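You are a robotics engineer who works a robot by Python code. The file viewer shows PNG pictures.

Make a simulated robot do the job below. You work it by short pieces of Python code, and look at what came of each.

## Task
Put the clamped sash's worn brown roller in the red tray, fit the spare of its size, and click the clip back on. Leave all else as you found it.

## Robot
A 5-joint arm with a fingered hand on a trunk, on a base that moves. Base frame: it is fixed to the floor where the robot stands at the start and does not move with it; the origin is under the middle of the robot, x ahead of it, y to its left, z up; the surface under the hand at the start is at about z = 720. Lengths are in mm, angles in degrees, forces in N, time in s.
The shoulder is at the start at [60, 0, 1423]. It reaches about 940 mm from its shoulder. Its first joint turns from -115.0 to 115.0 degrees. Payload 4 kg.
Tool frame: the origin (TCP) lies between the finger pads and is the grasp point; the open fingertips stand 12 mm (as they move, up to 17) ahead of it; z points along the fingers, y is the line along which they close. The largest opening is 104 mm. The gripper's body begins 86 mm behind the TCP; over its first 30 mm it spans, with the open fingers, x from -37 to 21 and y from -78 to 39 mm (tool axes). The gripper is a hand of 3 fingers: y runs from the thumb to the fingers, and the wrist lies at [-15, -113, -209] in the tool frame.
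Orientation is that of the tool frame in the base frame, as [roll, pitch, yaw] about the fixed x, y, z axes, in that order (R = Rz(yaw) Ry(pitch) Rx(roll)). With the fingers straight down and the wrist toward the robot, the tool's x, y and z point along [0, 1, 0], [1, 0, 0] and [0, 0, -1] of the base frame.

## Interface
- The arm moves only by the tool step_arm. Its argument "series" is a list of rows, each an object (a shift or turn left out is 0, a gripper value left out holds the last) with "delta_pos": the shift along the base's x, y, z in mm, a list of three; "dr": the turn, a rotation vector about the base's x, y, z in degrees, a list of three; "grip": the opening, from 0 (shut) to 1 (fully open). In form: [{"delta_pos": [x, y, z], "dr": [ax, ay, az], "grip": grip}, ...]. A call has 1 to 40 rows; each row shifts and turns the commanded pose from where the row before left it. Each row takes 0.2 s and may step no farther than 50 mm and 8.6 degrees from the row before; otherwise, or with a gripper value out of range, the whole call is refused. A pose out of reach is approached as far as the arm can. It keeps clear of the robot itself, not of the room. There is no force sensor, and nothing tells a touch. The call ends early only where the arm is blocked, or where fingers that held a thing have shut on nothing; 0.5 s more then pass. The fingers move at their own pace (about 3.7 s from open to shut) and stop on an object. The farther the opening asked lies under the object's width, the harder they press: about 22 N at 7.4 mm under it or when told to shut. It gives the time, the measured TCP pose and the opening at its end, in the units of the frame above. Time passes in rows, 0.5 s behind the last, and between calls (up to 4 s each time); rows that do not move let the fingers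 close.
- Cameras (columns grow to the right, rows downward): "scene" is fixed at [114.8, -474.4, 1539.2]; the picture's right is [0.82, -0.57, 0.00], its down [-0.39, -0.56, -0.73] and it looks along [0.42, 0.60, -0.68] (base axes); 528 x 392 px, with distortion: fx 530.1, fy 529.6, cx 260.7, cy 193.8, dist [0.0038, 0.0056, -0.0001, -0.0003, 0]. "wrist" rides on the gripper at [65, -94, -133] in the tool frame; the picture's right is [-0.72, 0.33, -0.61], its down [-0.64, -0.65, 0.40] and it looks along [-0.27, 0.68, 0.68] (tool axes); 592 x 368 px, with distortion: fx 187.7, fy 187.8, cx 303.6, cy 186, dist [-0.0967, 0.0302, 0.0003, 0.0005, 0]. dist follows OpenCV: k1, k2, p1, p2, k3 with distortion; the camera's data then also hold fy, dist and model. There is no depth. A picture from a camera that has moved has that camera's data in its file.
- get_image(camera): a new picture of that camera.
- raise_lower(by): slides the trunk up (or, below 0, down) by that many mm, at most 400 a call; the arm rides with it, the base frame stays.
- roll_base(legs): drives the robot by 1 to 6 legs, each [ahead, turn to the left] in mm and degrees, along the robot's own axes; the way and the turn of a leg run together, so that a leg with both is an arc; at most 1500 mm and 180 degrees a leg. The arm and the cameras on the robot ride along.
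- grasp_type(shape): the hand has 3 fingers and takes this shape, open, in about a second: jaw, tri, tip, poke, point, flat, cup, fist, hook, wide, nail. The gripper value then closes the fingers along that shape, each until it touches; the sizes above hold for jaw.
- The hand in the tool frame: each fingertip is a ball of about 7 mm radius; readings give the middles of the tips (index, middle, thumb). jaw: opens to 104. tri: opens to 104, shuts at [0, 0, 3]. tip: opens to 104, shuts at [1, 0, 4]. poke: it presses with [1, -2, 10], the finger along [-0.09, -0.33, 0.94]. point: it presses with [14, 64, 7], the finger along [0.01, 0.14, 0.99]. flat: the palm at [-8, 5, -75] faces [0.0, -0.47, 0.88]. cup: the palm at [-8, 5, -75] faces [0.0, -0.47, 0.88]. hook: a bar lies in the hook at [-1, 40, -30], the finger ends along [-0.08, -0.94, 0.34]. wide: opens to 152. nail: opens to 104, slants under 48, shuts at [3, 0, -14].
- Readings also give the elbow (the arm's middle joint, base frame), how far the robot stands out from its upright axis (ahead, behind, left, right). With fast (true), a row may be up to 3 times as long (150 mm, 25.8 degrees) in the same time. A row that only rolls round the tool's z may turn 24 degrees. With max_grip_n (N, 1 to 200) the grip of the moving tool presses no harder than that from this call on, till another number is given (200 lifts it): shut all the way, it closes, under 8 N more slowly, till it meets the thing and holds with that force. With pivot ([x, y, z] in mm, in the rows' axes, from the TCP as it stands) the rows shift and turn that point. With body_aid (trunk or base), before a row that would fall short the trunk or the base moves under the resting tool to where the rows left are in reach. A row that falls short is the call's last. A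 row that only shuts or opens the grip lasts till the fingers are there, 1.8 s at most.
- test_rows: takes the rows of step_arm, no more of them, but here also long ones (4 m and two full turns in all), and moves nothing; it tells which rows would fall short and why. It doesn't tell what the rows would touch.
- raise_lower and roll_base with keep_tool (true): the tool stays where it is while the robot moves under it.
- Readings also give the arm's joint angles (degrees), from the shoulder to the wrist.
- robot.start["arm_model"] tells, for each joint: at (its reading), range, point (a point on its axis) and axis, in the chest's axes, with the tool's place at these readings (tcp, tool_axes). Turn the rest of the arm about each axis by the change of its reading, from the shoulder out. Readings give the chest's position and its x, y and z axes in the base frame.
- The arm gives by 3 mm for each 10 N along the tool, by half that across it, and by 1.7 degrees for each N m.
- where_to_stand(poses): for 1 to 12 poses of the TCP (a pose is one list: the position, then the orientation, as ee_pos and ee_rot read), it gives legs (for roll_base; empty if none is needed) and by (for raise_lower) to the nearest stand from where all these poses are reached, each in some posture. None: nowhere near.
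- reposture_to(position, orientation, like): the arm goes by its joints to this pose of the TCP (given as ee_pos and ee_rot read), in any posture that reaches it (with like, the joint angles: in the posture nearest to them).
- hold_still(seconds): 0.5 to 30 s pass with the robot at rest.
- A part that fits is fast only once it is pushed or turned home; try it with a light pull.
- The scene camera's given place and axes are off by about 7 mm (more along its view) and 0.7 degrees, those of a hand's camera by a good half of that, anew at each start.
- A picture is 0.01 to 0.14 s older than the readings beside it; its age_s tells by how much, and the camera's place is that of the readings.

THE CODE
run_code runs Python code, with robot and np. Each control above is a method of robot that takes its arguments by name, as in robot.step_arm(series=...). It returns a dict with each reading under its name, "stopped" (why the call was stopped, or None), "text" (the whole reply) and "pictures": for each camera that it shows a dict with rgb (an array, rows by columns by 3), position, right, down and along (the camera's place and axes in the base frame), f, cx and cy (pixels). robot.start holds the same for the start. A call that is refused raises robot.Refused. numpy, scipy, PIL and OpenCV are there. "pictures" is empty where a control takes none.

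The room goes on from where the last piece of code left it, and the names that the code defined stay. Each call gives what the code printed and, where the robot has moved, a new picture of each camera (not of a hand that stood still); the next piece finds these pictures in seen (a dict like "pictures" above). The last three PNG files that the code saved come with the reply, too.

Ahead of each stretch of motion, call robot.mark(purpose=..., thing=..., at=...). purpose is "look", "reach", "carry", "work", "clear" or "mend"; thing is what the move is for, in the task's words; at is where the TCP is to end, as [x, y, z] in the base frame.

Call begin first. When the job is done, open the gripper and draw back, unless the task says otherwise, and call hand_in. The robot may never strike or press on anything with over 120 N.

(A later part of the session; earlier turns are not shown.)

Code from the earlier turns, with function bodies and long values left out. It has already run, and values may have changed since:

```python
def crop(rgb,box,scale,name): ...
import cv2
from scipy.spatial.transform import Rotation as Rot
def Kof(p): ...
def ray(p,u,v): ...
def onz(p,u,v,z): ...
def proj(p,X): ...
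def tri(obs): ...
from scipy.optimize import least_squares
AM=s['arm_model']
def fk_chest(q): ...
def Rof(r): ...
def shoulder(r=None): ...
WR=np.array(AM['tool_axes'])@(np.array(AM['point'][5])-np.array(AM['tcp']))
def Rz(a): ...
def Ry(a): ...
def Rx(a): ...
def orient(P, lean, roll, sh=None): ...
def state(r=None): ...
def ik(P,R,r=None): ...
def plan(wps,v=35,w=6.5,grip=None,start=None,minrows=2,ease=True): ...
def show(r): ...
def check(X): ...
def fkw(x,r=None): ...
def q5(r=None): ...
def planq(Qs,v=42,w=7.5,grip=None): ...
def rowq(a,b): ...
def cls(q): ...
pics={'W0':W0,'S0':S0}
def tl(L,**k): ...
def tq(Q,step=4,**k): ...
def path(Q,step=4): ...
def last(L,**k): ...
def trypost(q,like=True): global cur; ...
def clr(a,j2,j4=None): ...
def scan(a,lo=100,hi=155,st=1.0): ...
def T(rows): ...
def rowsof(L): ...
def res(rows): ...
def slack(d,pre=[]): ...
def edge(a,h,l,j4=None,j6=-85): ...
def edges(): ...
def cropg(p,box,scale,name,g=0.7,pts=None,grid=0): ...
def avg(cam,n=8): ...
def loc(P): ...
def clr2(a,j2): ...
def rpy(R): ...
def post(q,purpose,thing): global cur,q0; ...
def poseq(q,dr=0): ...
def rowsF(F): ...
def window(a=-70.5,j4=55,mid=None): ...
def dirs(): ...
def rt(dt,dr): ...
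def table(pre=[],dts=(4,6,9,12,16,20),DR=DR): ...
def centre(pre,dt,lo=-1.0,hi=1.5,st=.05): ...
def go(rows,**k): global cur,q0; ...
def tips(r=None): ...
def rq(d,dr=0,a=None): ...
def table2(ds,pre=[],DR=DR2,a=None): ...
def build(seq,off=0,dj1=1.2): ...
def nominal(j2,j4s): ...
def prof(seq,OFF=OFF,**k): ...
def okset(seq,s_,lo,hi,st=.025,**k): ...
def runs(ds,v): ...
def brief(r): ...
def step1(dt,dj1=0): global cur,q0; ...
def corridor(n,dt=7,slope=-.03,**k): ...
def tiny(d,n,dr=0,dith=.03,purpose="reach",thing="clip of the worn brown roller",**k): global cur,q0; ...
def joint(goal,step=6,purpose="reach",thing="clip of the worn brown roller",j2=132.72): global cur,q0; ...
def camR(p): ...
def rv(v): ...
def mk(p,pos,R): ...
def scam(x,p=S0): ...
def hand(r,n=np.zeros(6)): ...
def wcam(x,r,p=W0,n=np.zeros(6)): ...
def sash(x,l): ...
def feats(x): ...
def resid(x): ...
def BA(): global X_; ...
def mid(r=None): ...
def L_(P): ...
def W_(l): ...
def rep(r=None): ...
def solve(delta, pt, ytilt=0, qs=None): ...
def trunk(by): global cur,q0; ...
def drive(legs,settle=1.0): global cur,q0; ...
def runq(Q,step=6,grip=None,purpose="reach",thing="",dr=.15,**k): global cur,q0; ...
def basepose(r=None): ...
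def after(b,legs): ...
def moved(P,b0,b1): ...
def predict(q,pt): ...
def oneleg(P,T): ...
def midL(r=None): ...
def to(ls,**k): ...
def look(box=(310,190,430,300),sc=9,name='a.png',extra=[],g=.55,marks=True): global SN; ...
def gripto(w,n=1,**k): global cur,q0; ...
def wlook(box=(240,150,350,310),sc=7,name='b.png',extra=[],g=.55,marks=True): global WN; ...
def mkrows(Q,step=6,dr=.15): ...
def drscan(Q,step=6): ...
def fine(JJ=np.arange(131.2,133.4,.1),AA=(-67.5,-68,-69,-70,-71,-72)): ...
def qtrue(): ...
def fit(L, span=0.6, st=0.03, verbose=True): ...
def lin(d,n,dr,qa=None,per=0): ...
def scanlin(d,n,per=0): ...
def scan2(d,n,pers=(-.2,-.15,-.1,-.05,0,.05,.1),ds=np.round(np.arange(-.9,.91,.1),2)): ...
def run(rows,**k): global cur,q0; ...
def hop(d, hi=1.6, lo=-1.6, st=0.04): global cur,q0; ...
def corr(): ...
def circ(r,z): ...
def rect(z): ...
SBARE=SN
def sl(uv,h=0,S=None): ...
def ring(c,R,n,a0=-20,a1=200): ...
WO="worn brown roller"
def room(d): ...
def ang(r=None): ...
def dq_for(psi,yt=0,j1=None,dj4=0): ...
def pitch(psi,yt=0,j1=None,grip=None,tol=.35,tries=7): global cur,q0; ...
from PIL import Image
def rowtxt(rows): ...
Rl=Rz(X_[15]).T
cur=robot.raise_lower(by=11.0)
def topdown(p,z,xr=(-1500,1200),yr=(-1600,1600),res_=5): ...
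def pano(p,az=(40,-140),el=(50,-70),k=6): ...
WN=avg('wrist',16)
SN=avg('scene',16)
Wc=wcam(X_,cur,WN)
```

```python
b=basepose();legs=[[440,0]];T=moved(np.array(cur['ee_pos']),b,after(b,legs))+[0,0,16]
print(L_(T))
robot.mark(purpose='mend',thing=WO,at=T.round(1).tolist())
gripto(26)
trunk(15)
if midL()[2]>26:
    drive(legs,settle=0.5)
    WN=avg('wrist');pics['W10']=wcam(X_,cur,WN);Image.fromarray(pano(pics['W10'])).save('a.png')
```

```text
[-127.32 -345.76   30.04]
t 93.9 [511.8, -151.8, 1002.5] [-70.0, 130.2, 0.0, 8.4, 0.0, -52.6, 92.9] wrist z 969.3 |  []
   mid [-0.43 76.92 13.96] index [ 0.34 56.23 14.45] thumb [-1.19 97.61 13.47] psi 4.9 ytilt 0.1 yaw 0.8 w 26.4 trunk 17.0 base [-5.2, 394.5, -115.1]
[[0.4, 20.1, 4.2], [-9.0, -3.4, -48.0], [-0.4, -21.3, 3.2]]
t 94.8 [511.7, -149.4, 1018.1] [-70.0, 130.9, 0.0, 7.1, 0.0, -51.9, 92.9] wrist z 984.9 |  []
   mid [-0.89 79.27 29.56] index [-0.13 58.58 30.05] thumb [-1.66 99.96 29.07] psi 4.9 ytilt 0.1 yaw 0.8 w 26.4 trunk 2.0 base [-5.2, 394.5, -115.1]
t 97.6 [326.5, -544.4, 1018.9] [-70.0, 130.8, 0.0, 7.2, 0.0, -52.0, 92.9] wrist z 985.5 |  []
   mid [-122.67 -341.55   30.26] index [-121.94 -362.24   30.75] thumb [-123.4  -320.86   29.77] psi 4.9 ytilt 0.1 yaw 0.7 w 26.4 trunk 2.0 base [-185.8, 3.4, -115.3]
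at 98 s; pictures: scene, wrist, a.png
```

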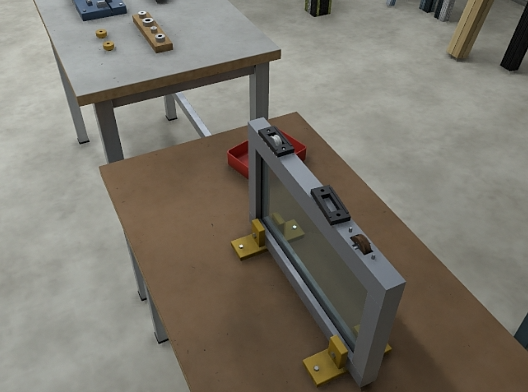

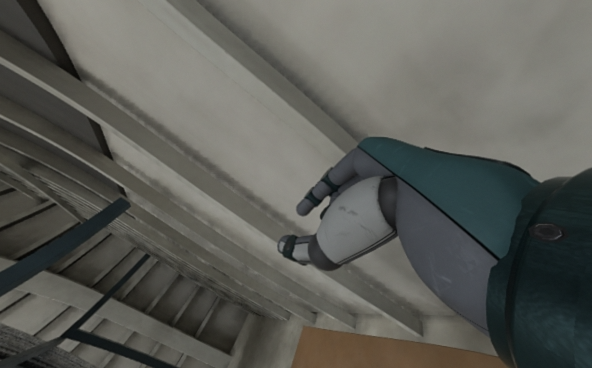

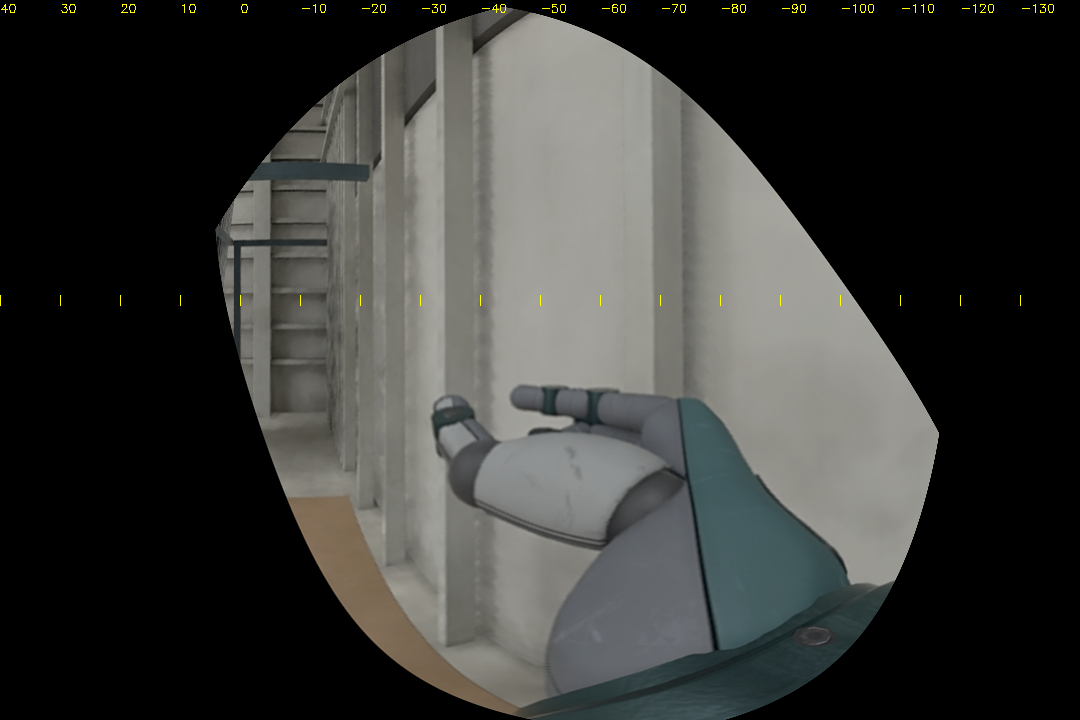

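```python
SB2=avg('scene',16)
cropg(pics['W10'],(230,290,500,368),4.5,'a.png',.55,grid=10)
im=topdown(pics['W10'],0,xr=(300,2300),yr=(-1500,-600),res_=2);Image.fromarray(im).save('b.png')
def azl(p,az): return L_(np.r_[p['position'][:2],0])[:2],np.array([np.cos(np.radians(az-X_[15])),np.sin(np.radians(az-X_[15]))])
def tri2(obs):
    A=np.zeros((2,2));b=np.zeros(2)
    for p,az in obs:
        o,d=azl(p,az);M=np.eye(2)-np.outer(d,d);A+=M;b+=M@o
    return np.linalg.solve(A,b)
PW=dict(position=np.array([389.8,-37.3,1057.6]))
print('ribA front-near corner',tri2([(pics['W10'],40-654/6),(PW,40-807/6)]),'side/wall',tri2([(pics['W10'],40-682/6),(PW,40-813/6)]))
print('ribB front-near corner',tri2([(pics['W10'],40-445/6),(PW,40-622/6)]),'side/wall',tri2([(pics['W10'],40-473/6),(PW,40-636/6)]))
for uv in [(421,337),(423,319),(470,317),(354,329),(357,315),(313,324)]: print(uv,L_(onz(pics['W10'],*uv,0))[:2])
```

```text
ribA front-near corner [ -87.3  -553.45] side/wall [ -97.38 -598.25]
ribB front-near corner [ 364.47 -548.38] side/wall [ 363.25 -612.54]
(421, 337) [ 357.45 -539.55]
(423, 319) [ 340.45 -618.76]
(470, 317) [ 132.95 -635.95]
(354, 329) [ 801.68 -541.22]
(357, 315) [ 793.27 -627.07]
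(313, 324) [1260.52 -540.1 ]
at 98 s; pictures: a.png, b.png
```

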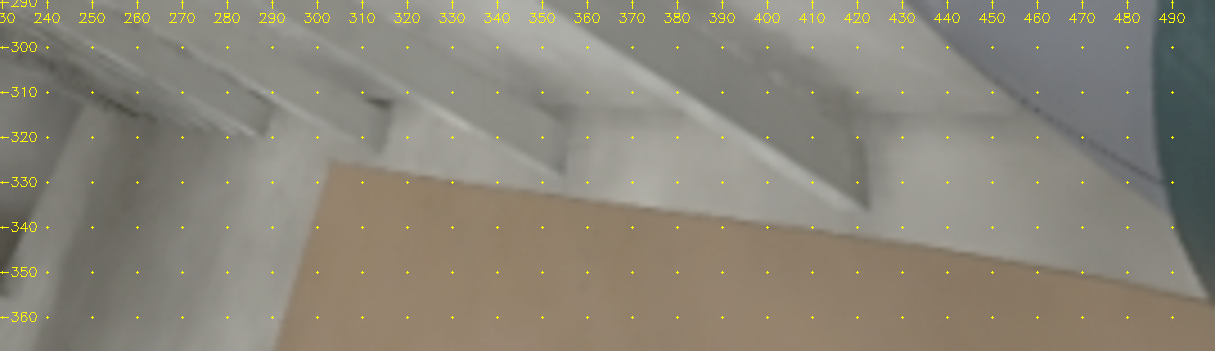

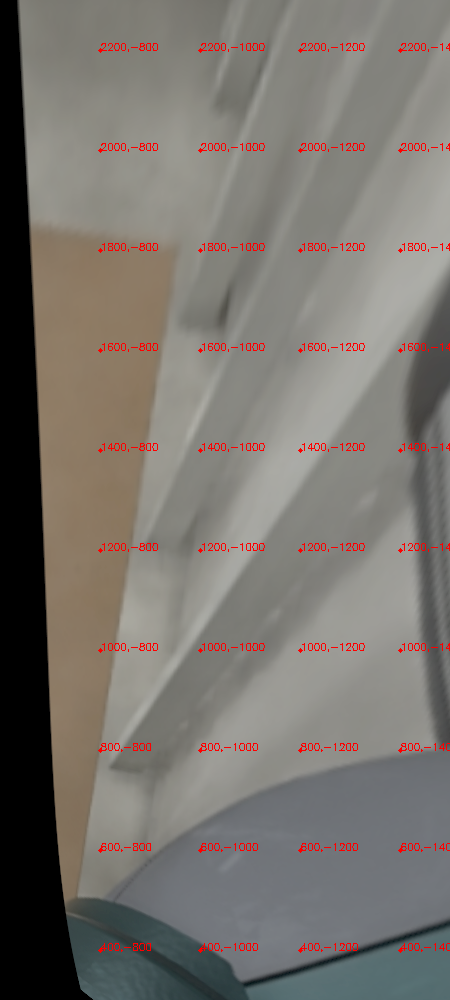

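```python
d=dq_for(-6,25.5);print(d,L_(fkw(qtrue()+d)[0]))
robot.mark(purpose='reach',thing=WO,at=fkw(qtrue()+d)[0].round(1).tolist())
cur=robot.grasp_type(shape='jaw');q0=q5();brief(cur)
print(room(d))
def testpitch(psi,yt,j1=None):
    d=dq_for(psi,yt,j1);qa=qtrue();dist=np.linalg.norm(fkw(qa+d)[0]-fkw(qa)[0]);lo,hi=room(d)
    for n in (4,6,9,14):
        print(n,[(round(a,2),res(lin(d,n,a))=='OK') for a in np.linspace(lo,hi,7)])
testpitch(-6,25.5)
```

```text
[  0.     0.     0.    -6.13 -27.25] [-126.68 -336.92   38.32]
t 99.0 [326.7, -546.6, 1018.8] [-70.0, 130.8, 0.0, 7.2, 0.0, -52.0, 92.9] wrist z 985.6 |  []
(0.0, 0.42)
4 [(np.float64(0.0), True), (np.float64(0.07), True), (np.float64(0.14), True), (np.float64(0.21), True), (np.float64(0.28), True), (np.float64(0.35), True), (np.float64(0.42), False)]
6 [(np.float64(0.0), False), (np.float64(0.07), True), (np.float64(0.14), True), (np.float64(0.21), False), (np.float64(0.28), False), (np.float64(0.35), False), (np.float64(0.42), False)]
9 [(np.float64(0.0), True), (np.float64(0.07), True), (np.float64(0.14), False), (np.float64(0.21), False), (np.float64(0.28), False), (np.float64(0.35), False), (np.float64(0.42), False)]
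14 [(np.float64(0.0), True), (np.float64(0.07), True), (np.float64(0.14), True), (np.float64(0.21), True), (np.float64(0.28), True), (np.float64(0.35), True), (np.float64(0.42), True)]
at 100 s; pictures: scene, wrist
```

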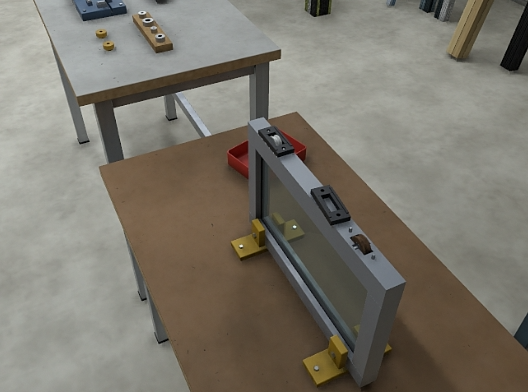

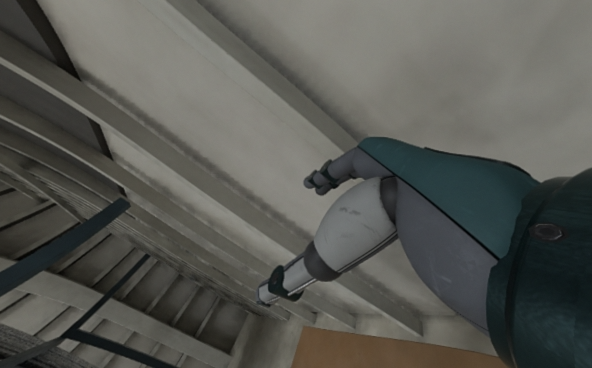

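```python
rows=lin(d,4,.18)
for r in rows: r['grip']=20/104
run(rows,max_grip_n=10);print(cur['fingertips'])
```

```text
t 102.4 [326.8, -546.1, 1020.4] [-70.0, 130.2, 0.0, 8.3, 0.0, -52.9, 90.6] wrist z 987.1 | stopped in row 2: the arm was blocked (arm ne []
   mid [-122.91 -343.28   34.89] index [-122.26 -378.79   39.18] thumb [-123.56 -307.77   30.6 ] psi 3.9 ytilt 2.1 yaw 0.7 w 59.4 trunk 2.0 base [-185.8, 3.4, -115.3]
[[6.0, 37.3, 4.1], [-11.2, 38.2, 4.3], [0.1, -34.0, 3.1]]
at 102 s; pictures: scene, wrist
```

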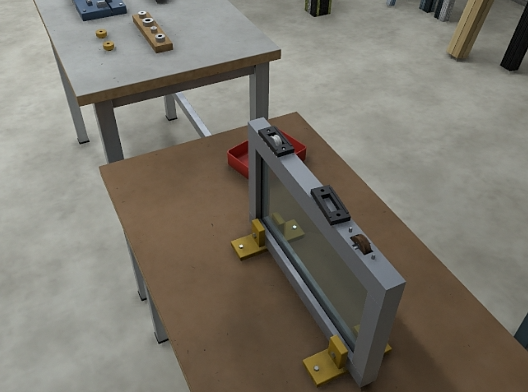

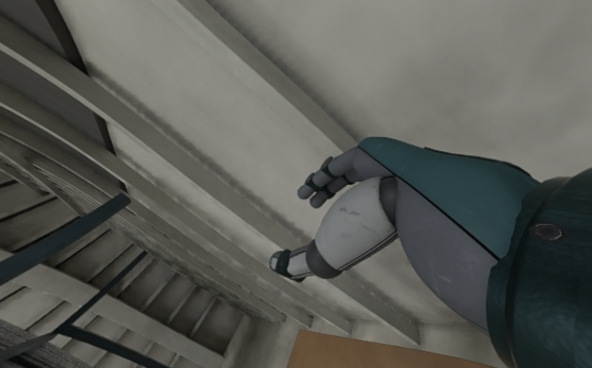

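```python
print(cur['stopped'])
d=dq_for(-6,25.5);print(room(d));corr()
def scan(d,ns=(6,9,14),pers=(0,.02,.05),As=np.round(np.arange(-.5,.9,.1),1)):
    print('          ',As)
    for n in ns:
        for per in pers: print(n,per,''.join('#' if res(lin(d,n,a,per=per))=='OK' else '.' for a in As))
scan(d)
```

```text
stopped in row 2: the arm was blocked (arm near the robot's body); the commanded pose is now the measured one
(0.0, 0.42)
   corridor J1+,J1-,up,down [(0.0, 0.6), (-0.05, 0.45), (0.05, 0.6), (0.0, 0.55)]
           [-0.5 -0.4 -0.3 -0.2 -0.1 -0.   0.1  0.2  0.3  0.4  0.5  0.6  0.7  0.8]
6 0 ....##........
6 0.02 .....#........
6 0.05 ..............
9 0 ##############
9 0.02 ##############
9 0.05 ##########...#
14 0 ##############
14 0.02 ##############
14 0.05 ##############
at 103 s; pictures: scene, wrist
```

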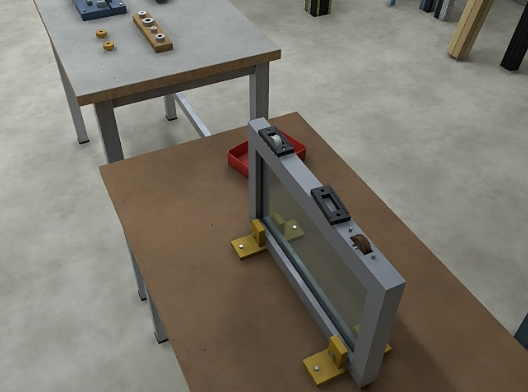

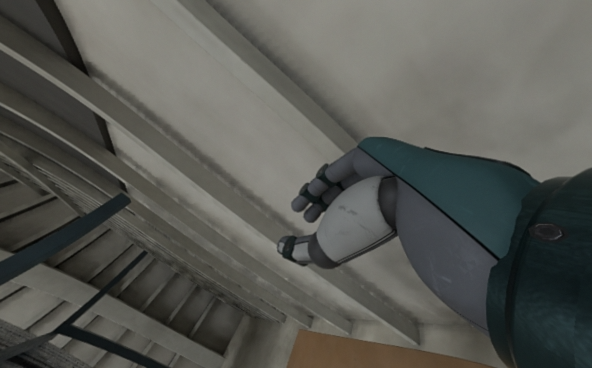

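```python
def trace(d,n,verbose=True):
    qa=qtrue();F=[fkw(qa)];c=0.2;out=[]
    for i in range(1,n+1):
        ds=np.round(c+np.arange(-.9,.91,.05),2)
        v=np.array([0 if res(rowsF(F+[poseq(qa+np.array(d)*i/n,x)]))=='OK' else 1 for x in ds]);R_=runs(ds,v)
        if not R_: print('none at',i);break
        lo,hi=max(R_)[1:];c=(lo+hi)/2;out.append((lo,hi));F.append(poseq(qa+np.array(d)*i/n,c))
    if verbose: print(out)
    return F,out
for n in (4,5,6): F,o=trace(d,n)
print(WR,qtrue())
```

```text
[(-0.05, 0.4), (-0.17, 0.33), (-0.12, 0.33), (-0.34, 0.21)]
[(-0.15, 0.6), (-0.37, 0.38), (-0.19, 0.51), (-0.49, 0.11), (-0.59, 0.21)]
[(-0.15, 0.7), (-0.57, 0.23), (-0.22, 0.63), (-0.7, 0.06), (-0.62, 0.33), (-1.0, -0.14)]
[ -15.12 -113.41 -209.15] [-70.   132.55   3.69 -50.64  90.6 ]
at 103 s; pictures: scene, wrist
```

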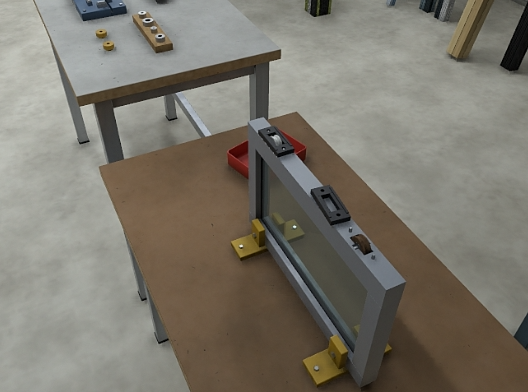

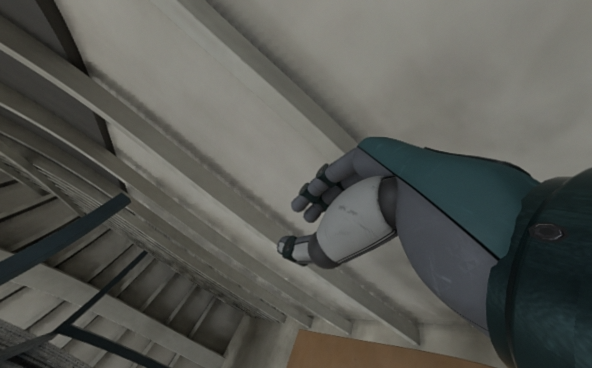

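```python
run(lin(d,6,.2,per=-.05));print(cur['fingertips'])
```

```text
t 103.7 [327.3, -546.4, 1020.9] [-70.0, 130.4, 0.0, 7.7, 0.0, -52.8, 89.6] wrist z 987.6 | stopped in row 2: the arm was blocked (arm ne []
   mid [-125.78 -342.27   35.57] index [-125.38 -350.16   38.81] thumb [-126.17 -334.38   32.33] psi 3.4 ytilt 3.0 yaw 0.6 w 18.8 trunk 2.0 base [-185.8, 3.4, -115.3]
[[6.3, 8.5, 0.7], [-11.3, 12.5, 2.4], [0.7, -7.6, -0.3]]
at 104 s; pictures: scene, wrist
```

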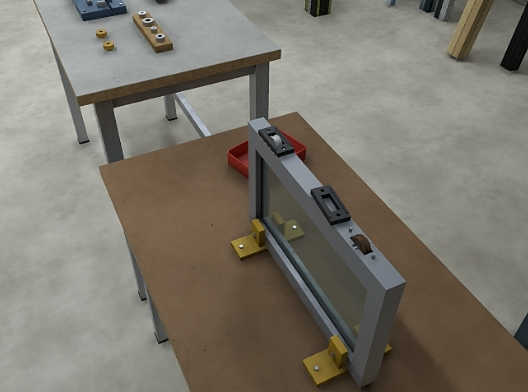

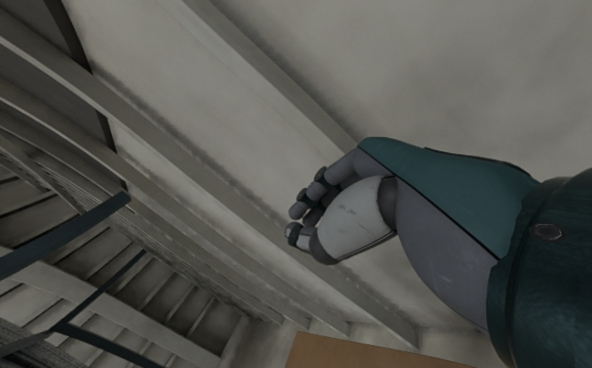

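```python
d=dq_for(-6,25.5);lo,hi=room(d);print(lo,hi)
scan(d,ns=(4,5,6),pers=(-.06,-.03,0,.03),As=np.round(np.arange(-.5,.7,.05),2))
cur['fingertips'],robot.test_rows(series=[dict()])['text']
```

```text
-0.6 0.18
           [-0.5  -0.45 -0.4  -0.35 -0.3  -0.25 -0.2  -0.15 -0.1  -0.05 -0.    0.05
  0.1   0.15  0.2   0.25  0.3   0.35  0.4   0.45  0.5   0.55  0.6   0.65]
4 -0.06 .....########...........
4 -0.03 ############............
4 0 ##########..............
4 0.03 #########...............
5 -0.06 ..##############........
5 -0.03 ..##########..##........
5 0 ###########...##........
5 0.03 ########......##........
6 -0.06 ...##############.......
6 -0.03 ...#########.####.......
6 0 ...######...#####.......
6 0.03 ...######...#####.......
at 104 s; pictures: scene, wrist
```

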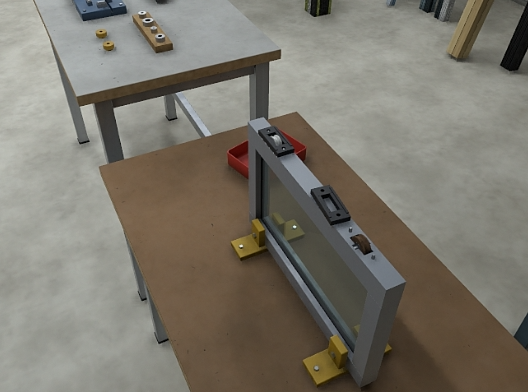

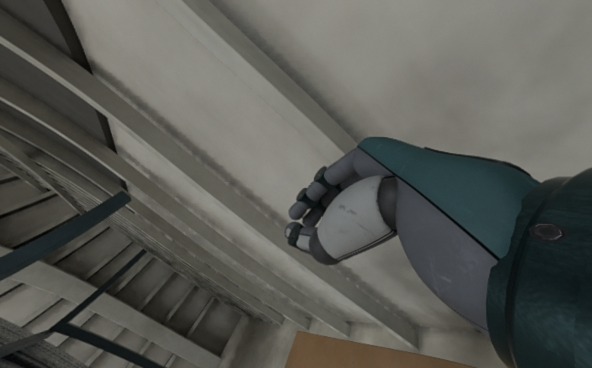

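```python
for n,a,per in [(4,0,-.14),(5,.02,-.11),(6,.03,-.09)]: print(n,res(lin(d,n,a,per=per)))
rows=lin(d,6,.03,per=-.09)
for r in rows: r['grip']=24/104
run(rows);print(cur['fingertips'])
```

```text
4 OK
5 OK
6 OK
t 104.7 [326.3, -544.3, 1021.8] [-70.0, 131.9, 0.0, 5.0, 0.0, -52.5, 85.5] wrist z 986.9 |  ["rm can: row 3 (row 3: the arm would meet the robot's body; short by 2.0 mm and 4.0 degrees)"]
   mid [-123.49 -338.97   36.05] index [-122.64 -357.77   41.36] thumb [-124.34 -320.18   30.73] psi 1.7 ytilt 6.9 yaw 0.6 w 23.5 trunk 2.0 base [-185.8, 3.4, -115.3]
[[6.1, 18.6, 4.5], [-10.9, 18.9, 4.1], [0.1, -20.0, 2.9]]
at 105 s; pictures: scene, wrist
```

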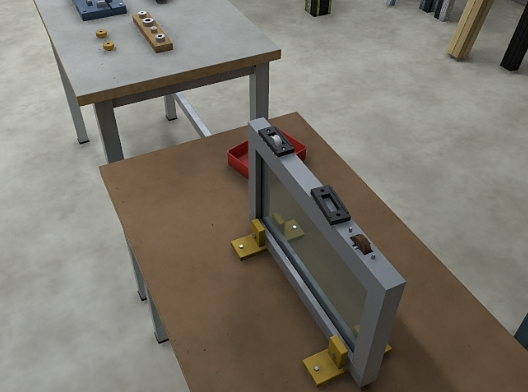

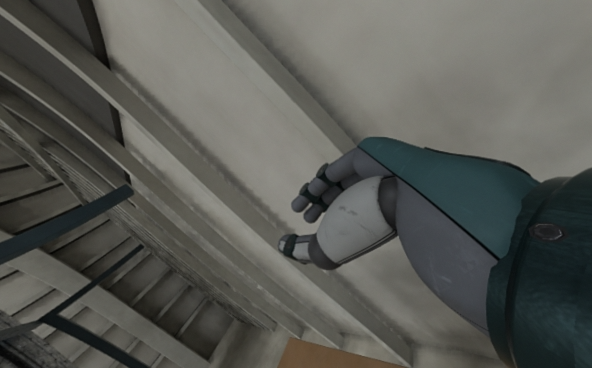

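```python
d=dq_for(-6,25.5);lo,hi=room(d);print(d,lo,hi)
F,o=trace(d,3)
n=13;a=(lo+hi)/2;end=sum(o[-1])/2 if len(o)==3 else a-.25
print(a,end)
run(lin(d,n,a,per=(end-a)/(n-1)));print(cur['stopped'])
```

```text
[  0.     0.     0.    -4.6  -19.92] 0.12 0.48
[(0.05, 0.45), (0.0, 0.4), (-0.1, 0.3)]
0.3 0.09999999999999999
t 105.3 [327.9, -544.8, 1021.6] [-70.0, 131.3, 0.0, 6.1, 0.0, -53.0, 85.5] wrist z 987.2 | stopped in row 2: the arm was blocked (arm ne []
   mid [-121.82 -339.23   35.84] index [-121.   -358.04   41.13] thumb [-122.65 -320.43   30.56] psi 1.6 ytilt 6.8 yaw 0.5 w 23.5 trunk 2.0 base [-185.8, 3.4, -115.3]
stopped in row 2: the arm was blocked (arm near the robot's body); the commanded pose is now the measured one
at 105 s; pictures: scene, wrist
```

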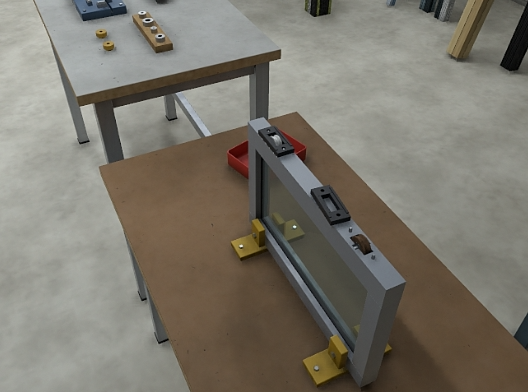

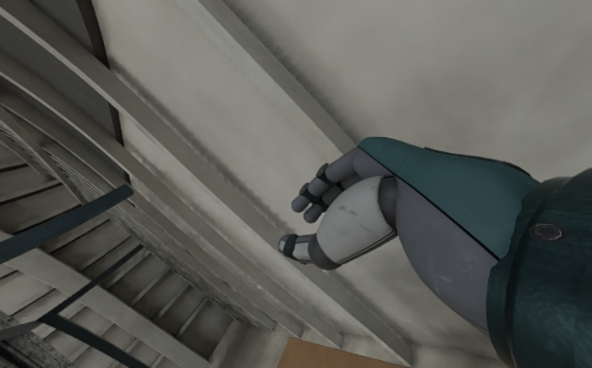

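```python
d=dq_for(-6,25.5);lo,hi=room(d);print(d,lo,hi)
n=13
run(lin(d,n,.10,per=-.015));print(cur['stopped']);print(room(d))
```

```text
[  0.     0.     0.    -4.71 -19.94] 0.12 0.6
t 106.0 [328.1, -545.0, 1021.3] [-70.0, 131.2, 0.0, 6.4, 0.0, -53.1, 85.5] wrist z 986.9 | stopped in row 2: the arm was blocked (arm ne []
   mid [-121.59 -339.4    35.54] index [-120.77 -358.2    40.83] thumb [-122.42 -320.6    30.26] psi 1.6 ytilt 6.8 yaw 0.5 w 23.5 trunk 2.0 base [-185.8, 3.4, -115.3]
stopped in row 2: the arm was blocked (arm near the robot's body); the commanded pose is now the measured one
(-0.66, 0.12)
at 106 s; pictures: scene, wrist
```

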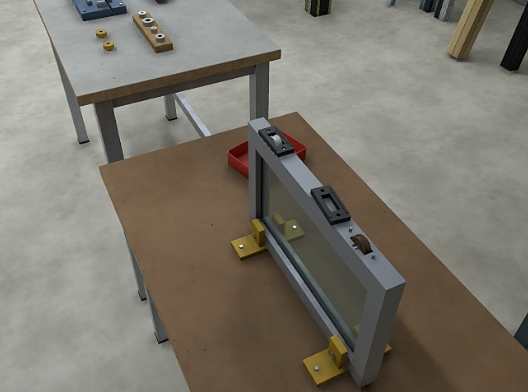

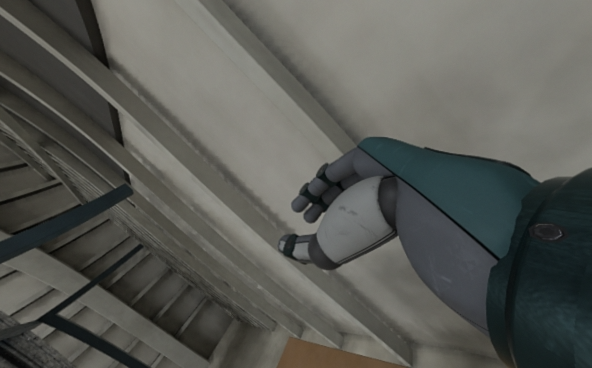

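```python
run([dict(delta_pos=(dirs()[0]*-.5).tolist())]);print(cur['stopped'])
d=dq_for(-6,25.5);lo,hi=room(d);print(d,lo,hi,qtrue())
F,o=trace(d,3)
```

```text
t 106.6 [326.3, -543.7, 1022.3] [-70.0, 132.4, 0.0, 3.9, 0.0, -51.9, 85.5] wrist z 987.7 |  []
   mid [-123.57 -338.39   36.54] index [-122.75 -357.18   41.86] thumb [-124.4  -319.6    31.22] psi 1.6 ytilt 6.9 yaw 0.5 w 23.5 trunk 2.0 base [-185.8, 3.4, -115.3]
None
[  0.     0.     0.    -4.66 -19.85] 0.12 0.48 [-70.   132.55   3.61 -51.76  85.5 ]
[(-0.05, 0.5), (-0.07, 0.48), (-0.14, 0.41)]
at 107 s; pictures: scene, wrist
```

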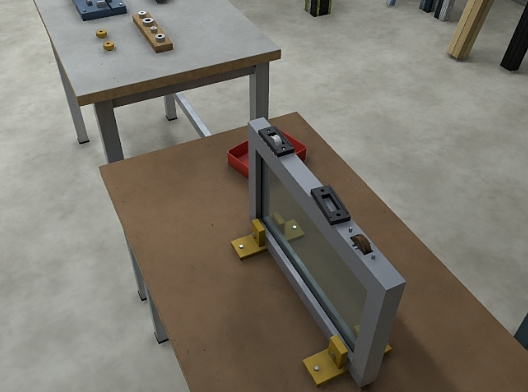

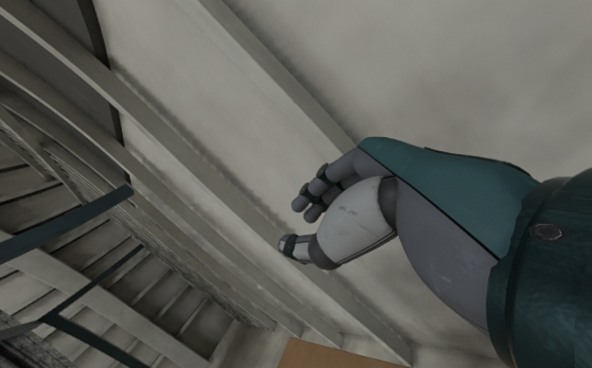

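```python
run(lin(d,7,.2,per=.01));print(cur['stopped']);d=dq_for(-6,25.5);print(d,room(d))
```

```text
t 107.5 [327.3, -544.8, 1021.9] [-70.0, 131.6, 0.0, 5.5, 0.0, -53.1, 83.0] wrist z 987.0 | stopped in row 3: the arm was blocked (arm ne []
   mid [-122.36 -339.22   36.03] index [-121.49 -357.8    42.05] thumb [-123.22 -320.64   30.01] psi 0.6 ytilt 9.1 yaw 0.4 w 23.5 trunk 2.0 base [-185.8, 3.4, -115.3]
stopped in row 3: the arm was blocked (arm near the robot's body); the commanded pose is now the measured one
[  0.     0.     0.    -4.22 -17.46] (-0.48, 0.12)
at 108 s; pictures: scene, wrist
```

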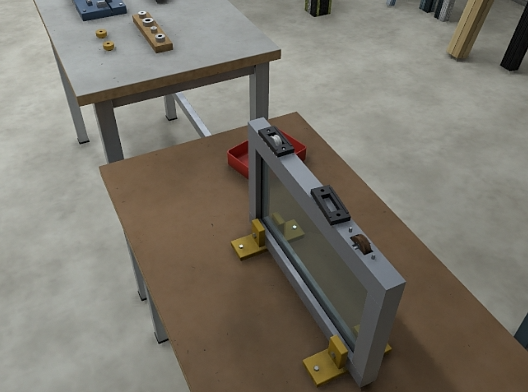

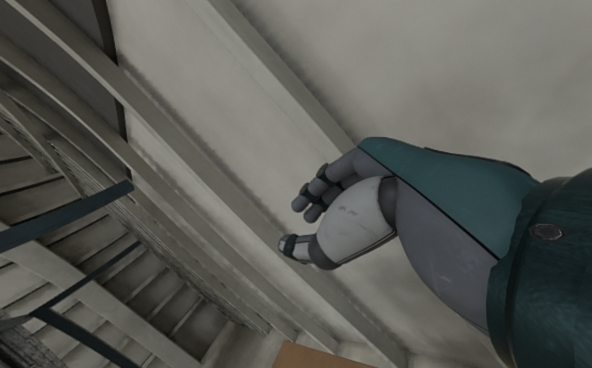

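```python
TH=np.array([0,-11.7,3.]);MI=np.array([-11,11.7,4.]);IX=np.array([6,7,4.]);PC=(TH+MI)/2
qa=qtrue();P0,R0=fkw(qa);print('model err',np.array(cur['ee_pos'])-P0,np.degrees(Rot.from_matrix(Rof(cur)@R0.T).as_rotvec()))
up=cur['trunk travel left (down, up)'][1]
def qfor(h,tilt,j4=12.3,j1=-70):
    def f(x):
        P,R=fkw([j1,132.55,j4,*x]);p=R@(MI-TH)
        return [(P+R@PC)[2]+cur['trunk travel left (down, up)'][1]-X_[14]-h,np.degrees(np.arcsin(p[2]/np.linalg.norm(p)))-tilt]
    return np.array([j1,132.55,j4,*least_squares(f,[-70,62]).x])
def pinch_at(q,b):
    P,R=fkw(q);b0=basepose();R=Rz(b[2]-b0[2])@R;P=moved(P,b0,b);p=Rl@R@(MI-TH)
    return L_(P+R@PC),np.degrees(np.arctan2(p[1],p[0])),P,R
def stand(q,tgt,sbase):
    def f(b): return np.r_[pinch_at(q,b)[0][:2]-tgt[:2],L_(np.r_[b[:2],0])[1]-sbase]
    return least_squares(f,[-150,-400,-45]).x
for h,t in [(8.8,3),(31,6),(38,0)]:
    q=qfor(h,t);b=stand(q,np.array([.3,79.5]),-250);o=pinch_at(q,b);R=o[3]
    print(q.round(1),b.round(1),L_(np.r_[b[:2],0])[:2],'pinch yaw %.1f'%o[1],'psi,yt',np.degrees(np.arcsin(R[2,[2,1]])).round(1),'MCP',L_(o[2]+R@[-19,22,-70]),'thumb MCP',L_(o[2]+R@[0,-38,-60]))
```

```text
model err [ 0.03 -1.11 -0.44] [0.1  0.02 0.02]
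[-70.  132.6  12.3 -68.   64.4] [-158.7 -377.7  -49.6] [-631.9 -250. ] pinch yaw -25.4 psi,yt [-4.1 28.3] MCP [-11.17   2.55  10.64] thumb MCP [-61.59  39.48  -1.82]
[-70.  132.6  12.3 -73.5  64.6] [-152.4 -378.7  -49.4] [-625.6 -250. ] pinch yaw -25.4 psi,yt [ 0.6 31.2] MCP [-10.89   2.41  28.07] thumb MCP [-60.39  39.76  13.39]
[-70.  132.6  12.3 -74.   72.8] [-149.8 -379.1  -49.3] [-622.92 -250.  ] pinch yaw -23.0 psi,yt [ 5.3 24.9] MCP [-7.56  2.62 26.23] thumb MCP [-59.46  38.9   19.09]
at 108 s; pictures: none, as the robot has not moved
```

```python
qt=np.array([-70,132.55,12.4,-73.3,63.5])
robot.mark(purpose='reach',thing=WO,at=fkw(qt)[0].round(1).tolist())
ok=hop(qt-qtrue(),hi=1.0,lo=-1.6);print(cur['stopped'],cur['fingertips'],qtrue())
```

```text
dr -0.0 [-70.   132.55  12.4  -73.3   63.5 ]
t 108.2 [327.5, -544.8, 1021.8] [-70.0, 131.2, 0.0, 6.4, 0.0, -53.5, 83.0] wrist z 986.9 | the arm was blocked (arm near the robot's bod []
   mid [-122.16 -339.19   35.93] index [-121.29 -357.77   41.95] thumb [-123.02 -320.61   29.91] psi 0.6 ytilt 9.1 yaw 0.4 w 23.5 trunk 2.0 base [-185.8, 3.4, -115.3]
the arm was blocked (arm near the robot's body); the commanded pose is now the measured one [[6.1, 18.6, 4.5], [-10.9, 18.9, 4.1], [0.1, -20.0, 2.9]] [-70.   132.55   3.75 -52.2   83.  ]
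at 108 s; pictures: scene, wrist
```

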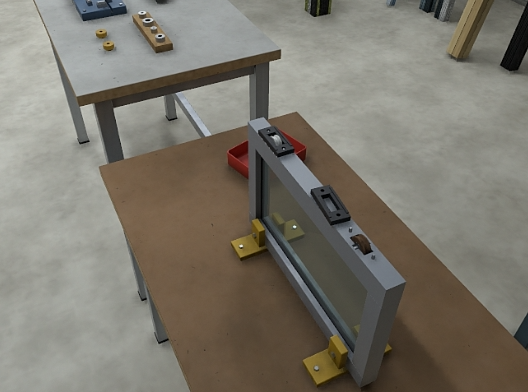

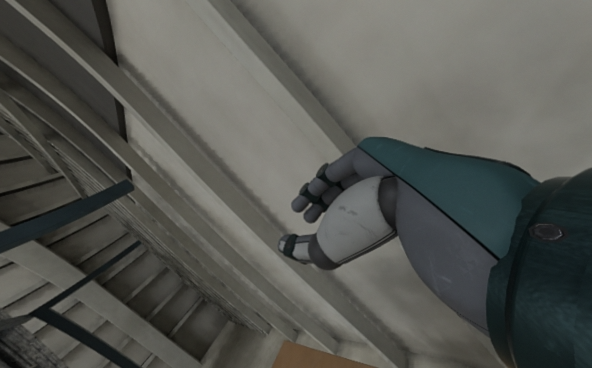

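```python
print(room(None));corr()
qa=qtrue();print(qa)
ds=np.round(np.arange(-2.5,1.51,.1),2)
print('      ',''.join('|' if abs(x)<1e-6 else ' ' for x in ds))
for d in ([0,0,1,0,0],[0,0,2,0,0],[0,0,4,0,0],[0,0,4,-6,0],[0,0,8.6,-8,0],[.5,0,8.6,-8,0],[1,0,8.6,-8,0],[-.5,0,8.6,-8,0],[-1,0,8.6,-8,0]):
    print('      ',''.join('#' if res([rq(d,x,qa)])=='OK' else '.' for x in ds),d)
```

```text
(-0.06, 0.48)
   corridor J1+,J1-,up,down [(-0.2, 0.6), (-0.05, 0.5), (-0.1, 0.65), (-0.2, 0.6)]
[-70.   132.55   3.75 -52.2   83.  ]
                                |               
       ........................#######.......... [0, 0, 1, 0, 0]
       .........................####............ [0, 0, 2, 0, 0]
       ......................................... [0, 0, 4, 0, 0]
       ...........................##.........#.. [0, 0, 4, -6, 0]
       ......................................... [0, 0, 8.6, -8, 0]
       ......................................... [0.5, 0, 8.6, -8, 0]
       ......................................... [1, 0, 8.6, -8, 0]
       ......................................... [-0.5, 0, 8.6, -8, 0]
       ......................................... [-1, 0, 8.6, -8, 0]
at 108 s; pictures: scene, wrist
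```

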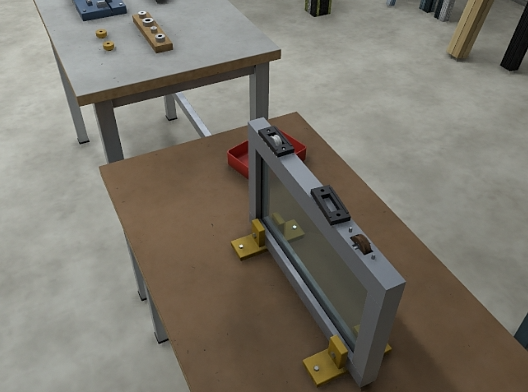

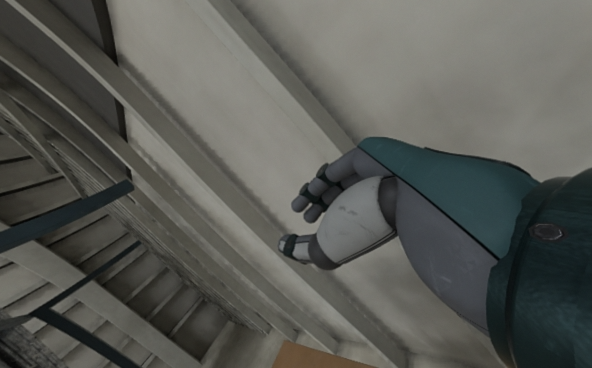

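```python
d=qt-qtrue();print(d)
F,o=trace(np.array([0,0,d[2],0,0]),7)
F,o=trace(d,6)
qa=qtrue()
for dr in np.arange(-1.6,1.61,.2):
    t=robot.test_rows(series=[rq(d,dr,qa)])['text'].split('\n')[0];print(round(dr,1),t[20:210])
```

```text
[  0.     0.     8.65 -21.1  -19.5 ]
[(-0.1, 0.55), (-0.17, 0.33), (-0.17, 0.18), (-0.49, -0.04), (0.19, 0.64), (-0.03, 0.02), (0.6, 0.9)]
[(-0.15, 0.6), (-0.47, 0.23), (-0.27, 0.23), (-0.57, -0.02), (0.21, 0.51), (-0.49, -0.39)]
-1.6 w 1 (row 1: the arm would meet the robot's body; short by 47.0 mm and 22.0 degrees; the last pose is in reach with the trunk moved by -100.0 mm; with body_aid the robot looks for a place fro
-1.4 w 1 (row 1: the arm would meet the robot's body; short by 47.0 mm and 22.0 degrees; the last pose is in reach with the trunk moved by -100.0 mm; with body_aid the robot looks for a place fro
-1.2 w 1 (row 1: the arm would meet the robot's body; short by 47.0 mm and 22.0 degrees; the last pose is in reach with the trunk moved by -100.0 mm; with body_aid the robot looks for a place fro
-1.0 w 1 (row 1: the arm would meet the robot's body; short by 46.0 mm and 22.0 degrees; the last pose is in reach with the trunk moved by -100.0 mm; with body_aid the robot looks for a place fro
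-0.8 w 1 (row 1: the arm would meet the robot's body; short by 46.0 mm and 22.0 degrees; the last pose is in reach with the trunk moved by -100.0 mm; with body_aid the robot looks for a place fro
-0.6 w 1 (row 1: the arm would meet the robot's body; short by 46.0 mm and 22.0 degrees; another posture of the arm reaches the last pose; with body_aid the robot looks for a place from which the
-0.4 w 1 (row 1: the arm would meet the robot's body; short by 46.0 mm and 22.0 degrees; another posture of the arm reaches the last pose; with body_aid the robot looks for a place from which the
-0.2 w 1 (row 1: the arm would meet the robot's body; short by 46.0 mm and 22.0 degrees; another posture of the arm reaches the last pose; with body_aid the robot looks for a place from which the
-0.0 w 1 (row 1: the arm would meet the robot's body; short by 46.0 mm and 22.0 degrees; the last pose is in reach with the trunk moved by -100.0 mm; with body_aid the robot looks for a place fro
0.2 w 1 (row 1: the arm would meet the robot's body; short by 46.0 mm and 22.0 degrees; the last pose is in reach with the trunk moved by -100.0 mm; with body_aid the robot looks for a place fro
0.4 w 1 (row 1: the arm would meet the robot's body; short by 45.0 mm and 22.0 degrees; another posture of the arm reaches the last pose; with body_aid the robot looks for a place from which the
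0.6 w 1 (row 1: the arm would meet the robot's body; short by 45.0 mm and 22.0 degrees; another posture of the arm reaches the last pose; with body_aid the robot looks for a place from which the
0.8 w 1 (row 1: the arm would meet the robot's body; short by 45.0 mm and 22.0 degrees; the last pose is in reach with the trunk moved by -100.0 mm; with body_aid the robot looks for a place fro
1.0 w 1 (row 1: the arm would meet the robot's body; short by 45.0 mm and 22.0 degrees; the last pose is in reach with the trunk moved by -100.0 mm; with body_aid the robot looks for a place fro
1.2 w 1 (row 1: the arm would meet the robot's body; short by 45.0 mm and 22.0 degrees; the last pose is in reach with the trunk moved by -100.0 mm; with body_aid the robot looks for a place fro
1.4 w 1 (row 1: the arm would meet the robot's body; short by 45.0 mm and 22.0 degrees; the last pose is in reach with the trunk moved by -100.0 mm; with body_aid the robot looks for a place fro
1.6 w 1 (row 1: the arm would meet the robot's body; short by 45.0 mm and 22.0 degrees; the last pose is in reach with the trunk moved by -100.0 mm; with body_aid the robot looks for a place fro
at 108 s; pictures: scene, wrist
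```

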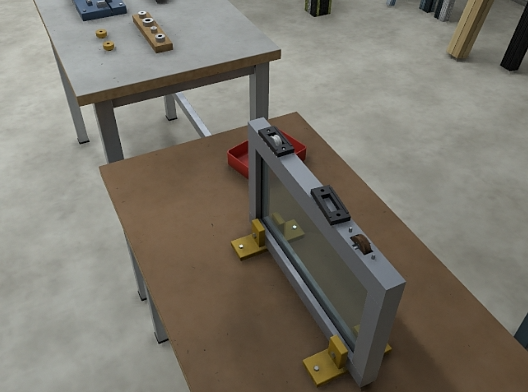

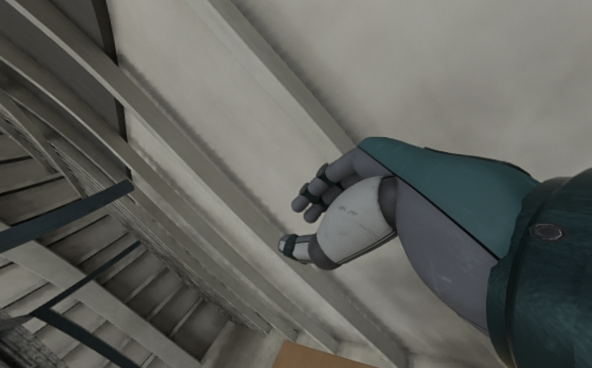

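```python
import time
t0=time.time()
def cl2(j1,j2,j4=45,j6=-80,j7=83):
    t=robot.test_rows(series=[rowsF([fkw(qtrue()),fkw([j1,j2,j4,j6,j7])])[0]])['text']
    return 'every row' in t or 'another posture' in t
J2s=np.round(np.arange(130.6,134.61,.08),2)
print('       ',''.join('|' if abs(x-round(x))<.041 else ' ' for x in J2s))
for j1 in np.arange(-72,-67.4,.4):
    print('%6.1f '%j1,''.join('#' if cl2(j1,j2) else '.' for j2 in J2s))
    if time.time()-t0>200: break
print(time.time()-t0)
```

```text
|           ||           |           ||       
 -72.0  ............#####..................................
 -71.6  ...........######..................................
 -71.2  ..........#######..................................
 -70.8  .........#######...................................
 -70.4  ........########...................................
 -70.0  .......#########...................................
 -69.6  ......##########...................................
 -69.2  .....############..................................
 -68.8  ....#############..................................
 -68.4  ...##############..................................
 -68.0  ..###############..................................
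 -67.6  .###########.......................................
64.59607577323914
at 108 s; pictures: scene, wrist
```

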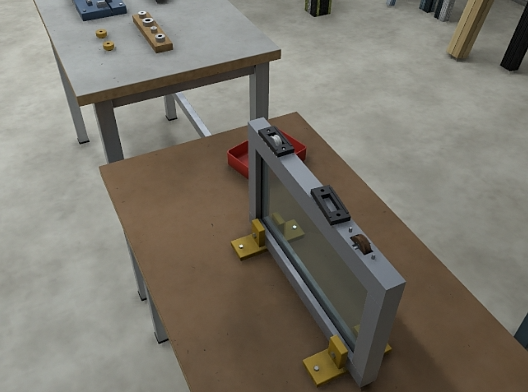

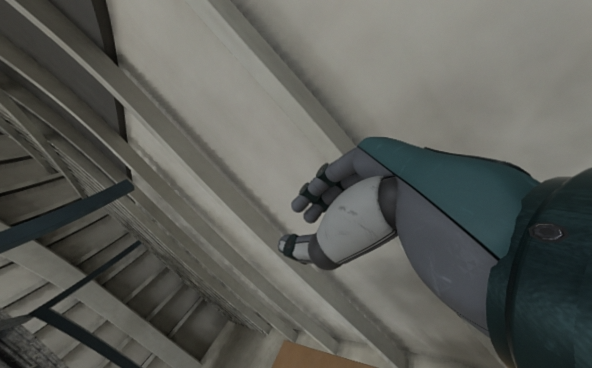

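```python
def band(q,lo=-2,hi=2,st=.08):
    qa=qtrue();ds=np.round(np.arange(lo,hi,st),2);v=[]
    for x in ds:
        t=robot.test_rows(series=[rq(q-qa,x,qa)])['text'];v.append(0 if ('every row' in t or 'another posture' in t) else 1)
    return runs(ds,np.array(v))
qt=np.array([-69.2,132.55,12.4,-73.3,63.5])
B=band(qt);print(B, 'reading-model',np.array(cur['ee_pos'])-fkw(qtrue())[0],dirs()[0])
m=sum(max(B)[1:])/2
robot.mark(purpose='reach',thing=WO,at=fkw(qt)[0].round(1).tolist())
def hop2(q,m,span=1.2):
    global cur,q0
    for dr in m+np.array(sorted(np.arange(-span,span+.01,.1),key=abs)):
        P,R=poseq(q,dr)
        try: cur=robot.reposture_to(position=P.tolist(),orientation=rpy(R),like=[q[0],q[1],0,q[2],0,q[3],q[4]])
        except robot.Refused as e: err=str(e);continue
        q0=q5();print('dr',round(dr,2),'mid',round(m,2),q);brief(cur);rep();return True
    print('refused',err);return False
hop2(qt,m);print(qtrue())
```

```text
[(8, -0.72, -0.16), (6, 0.32, 0.72)] reading-model [ 0.57 -1.55  0.35] [ 0.5  -0.51 -0.7 ]
dr -0.34 mid -0.44 [-69.2  132.55  12.4  -73.3   63.5 ]
t 108.9 [328.0, -545.7, 1020.8] [-70.0, 130.4, 0.0, 7.8, 0.0, -54.2, 83.0] wrist z 985.9 | the arm was blocked (arm near the robot's bod []
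   mid [-121.53 -340.     34.93] index [-120.66 -358.58   40.95] thumb [-122.39 -321.42   28.91] psi 0.6 ytilt 9.1 yaw 0.4 w 23.5 trunk 2.0 base [-185.8, 3.4, -115.3]
[-70.   132.55   3.59 -52.14  83.  ]
at 109 s; pictures: scene, wrist
```

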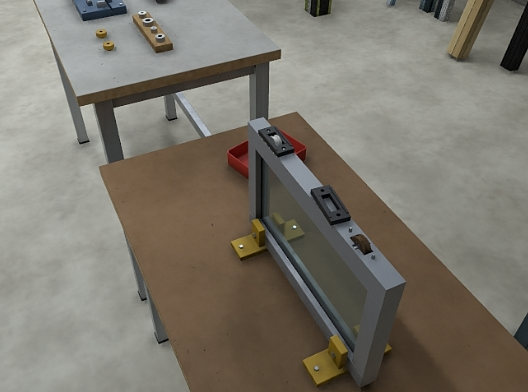

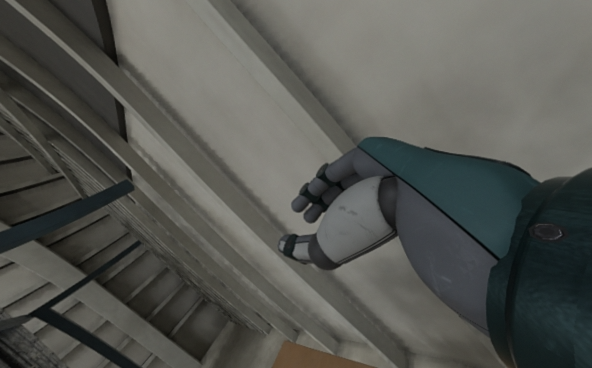

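```python
print(AM['range'])
qa=qtrue()
for d in ([.55,0,0,0,0],[0,0,0,-1.5,-6]):
    for dr in [-1.2,-.8,-.6,-.4,-.2,0,.2,.4,.6,.8,1.2,2,3]:
        t=robot.test_rows(series=[rq(d,dr,qa)])['text'].split('\n')[0];print(dr,t[:150])
print(cur['text'])
```

```text
[[-112.0, 112.0], [-18.0, 155.0], [0.0, 0.0], [2.0, 147.0], [0.0, 0.0], [-115.0, 115.0], [-172.0, 172.0]]
-1.2 would fall short: row 1 (row 1: the arm would meet the robot's body; short by 7.0 mm and 1.0 degrees; the last pose is in reach with the trunk moved b
-0.8 would fall short: row 1 (row 1: the arm would meet the robot's body; short by 7.0 mm and 1.0 degrees; the last pose is in reach with the trunk moved b
-0.6 would fall short: row 1 (row 1: the arm would meet the robot's body; short by 6.0 mm and 0.0 degrees; the last pose is in reach with the trunk moved b
-0.4 would fall short: row 1 (row 1: the arm would meet the robot's body; short by 6.0 mm and 0.0 degrees; the last pose is in reach with the trunk moved b
-0.2 would fall short: row 1 (row 1: the arm would meet the robot's body; short by 4.0 mm and 0.0 degrees; the last pose is in reach with the trunk moved b
0 every row is in reach
0.2 every row is in reach
0.4 every row is in reach
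0.6 would fall short: row 1 (row 1: the arm would meet the robot's body; short by 4.0 mm and 0.0 degrees; the last pose is in reach with the trunk moved b
0.8 would fall short: row 1 (row 1: the arm would meet the robot's body; short by 4.0 mm and 0.0 degrees; the last pose is in reach with the trunk moved b
1.2 would fall short: row 1 (row 1: the arm would meet the robot's body; short by 5.0 mm and 0.0 degrees; the last pose is in reach with the trunk moved b
2 every row is in reach
3 would fall short: row 1 (row 1: the arm would meet the robot's body; short by 8.0 mm and 1.0 degrees; the last pose is in reach with the trunk moved b
-1.2 would fall short: row 1 (row 1: the arm would meet the robot's body; short by 3.0 mm and 6.0 degrees; the last pose is in reach with the trunk moved b
-0.8 would fall short: row 1 (row 1: the arm would meet the robot's body; short by 3.0 mm and 6.0 degrees; the last pose is in reach with the trunk moved b
-0.6 would fall short: row 1 (row 1: the arm would meet the robot's body; short by 3.0 mm and 5.0 degrees; the last pose is in reach with the trunk moved b
-0.4 would fall short: row 1 (row 1: the arm would meet the robot's body; short by 2.0 mm and 5.0 degrees; the last pose is in reach with the trunk moved b
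-0.2 would fall short: row 1 (row 1: the arm would meet the robot's body; short by 2.0 mm and 3.0 degrees; the last pose is in reach with the trunk moved b
0 every row is in reach
0.2 every row is in reach
0.4 every row is in reach
0.6 would fall short: row 1 (row 1: the arm would meet the robot's body; short by 1.0 mm and 3.0 degrees; the last pose is in reach with the trunk moved b
0.8 would fall short: row 1 (row 1: the arm would meet the robot's body; short by 1.0 mm and 4.0 degrees; the last pose is in reach with the trunk moved b
1.2 would fall short: row 1 (row 1: the arm would meet the robot's body; short by 1.0 mm and 5.0 degrees; the last pose is in reach with the trunk moved b
2 would fall short: row 1 (row 1: the arm would meet the robot's body; short by 1.0 mm and 5.0 degrees; the last pose is in reach with the trunk moved b
3 would fall short: row 1 (row 1: the arm would meet the robot's body; short by 2.0 mm and 6.0 degrees; the last pose is in reach with the trunk moved b
time: 108.9
ee_pos: [328.0, -545.7, 1020.8]
ee_rot: [86.5, -80.9, 85.0]
gripper_width: 23.5
shape: jaw
fingertips: [[6.1, 18.6, 4.5], [-10.9, 18.9, 4.1], [0.1, -20.0, 2.9]]
joint angles: [-70.0, 130.4, 0.0, 7.8, 0.0, -54.2, 83.0]
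elbow: [-46.2, -216.5, 1225.7]
trunk travel left (down, up): [-988.0, 2.0]
robot x, y, heading: [-185.8, 3.4, -115.3]
stands out: [344.0, 286.0, 719.0, 326.0]
chest position: [-188.1, 2.3, 1474.2]
chest axes: [[-0.4251, -0.9051, 0.0], [0.9051, -0.4251, -0.0002], [0.0002, -0.0001, 1.0]]
stopped: the arm was blocked (arm near the robot's body); the commanded pose is now the measured one
at 109 s; pictures: scene, wrist
```

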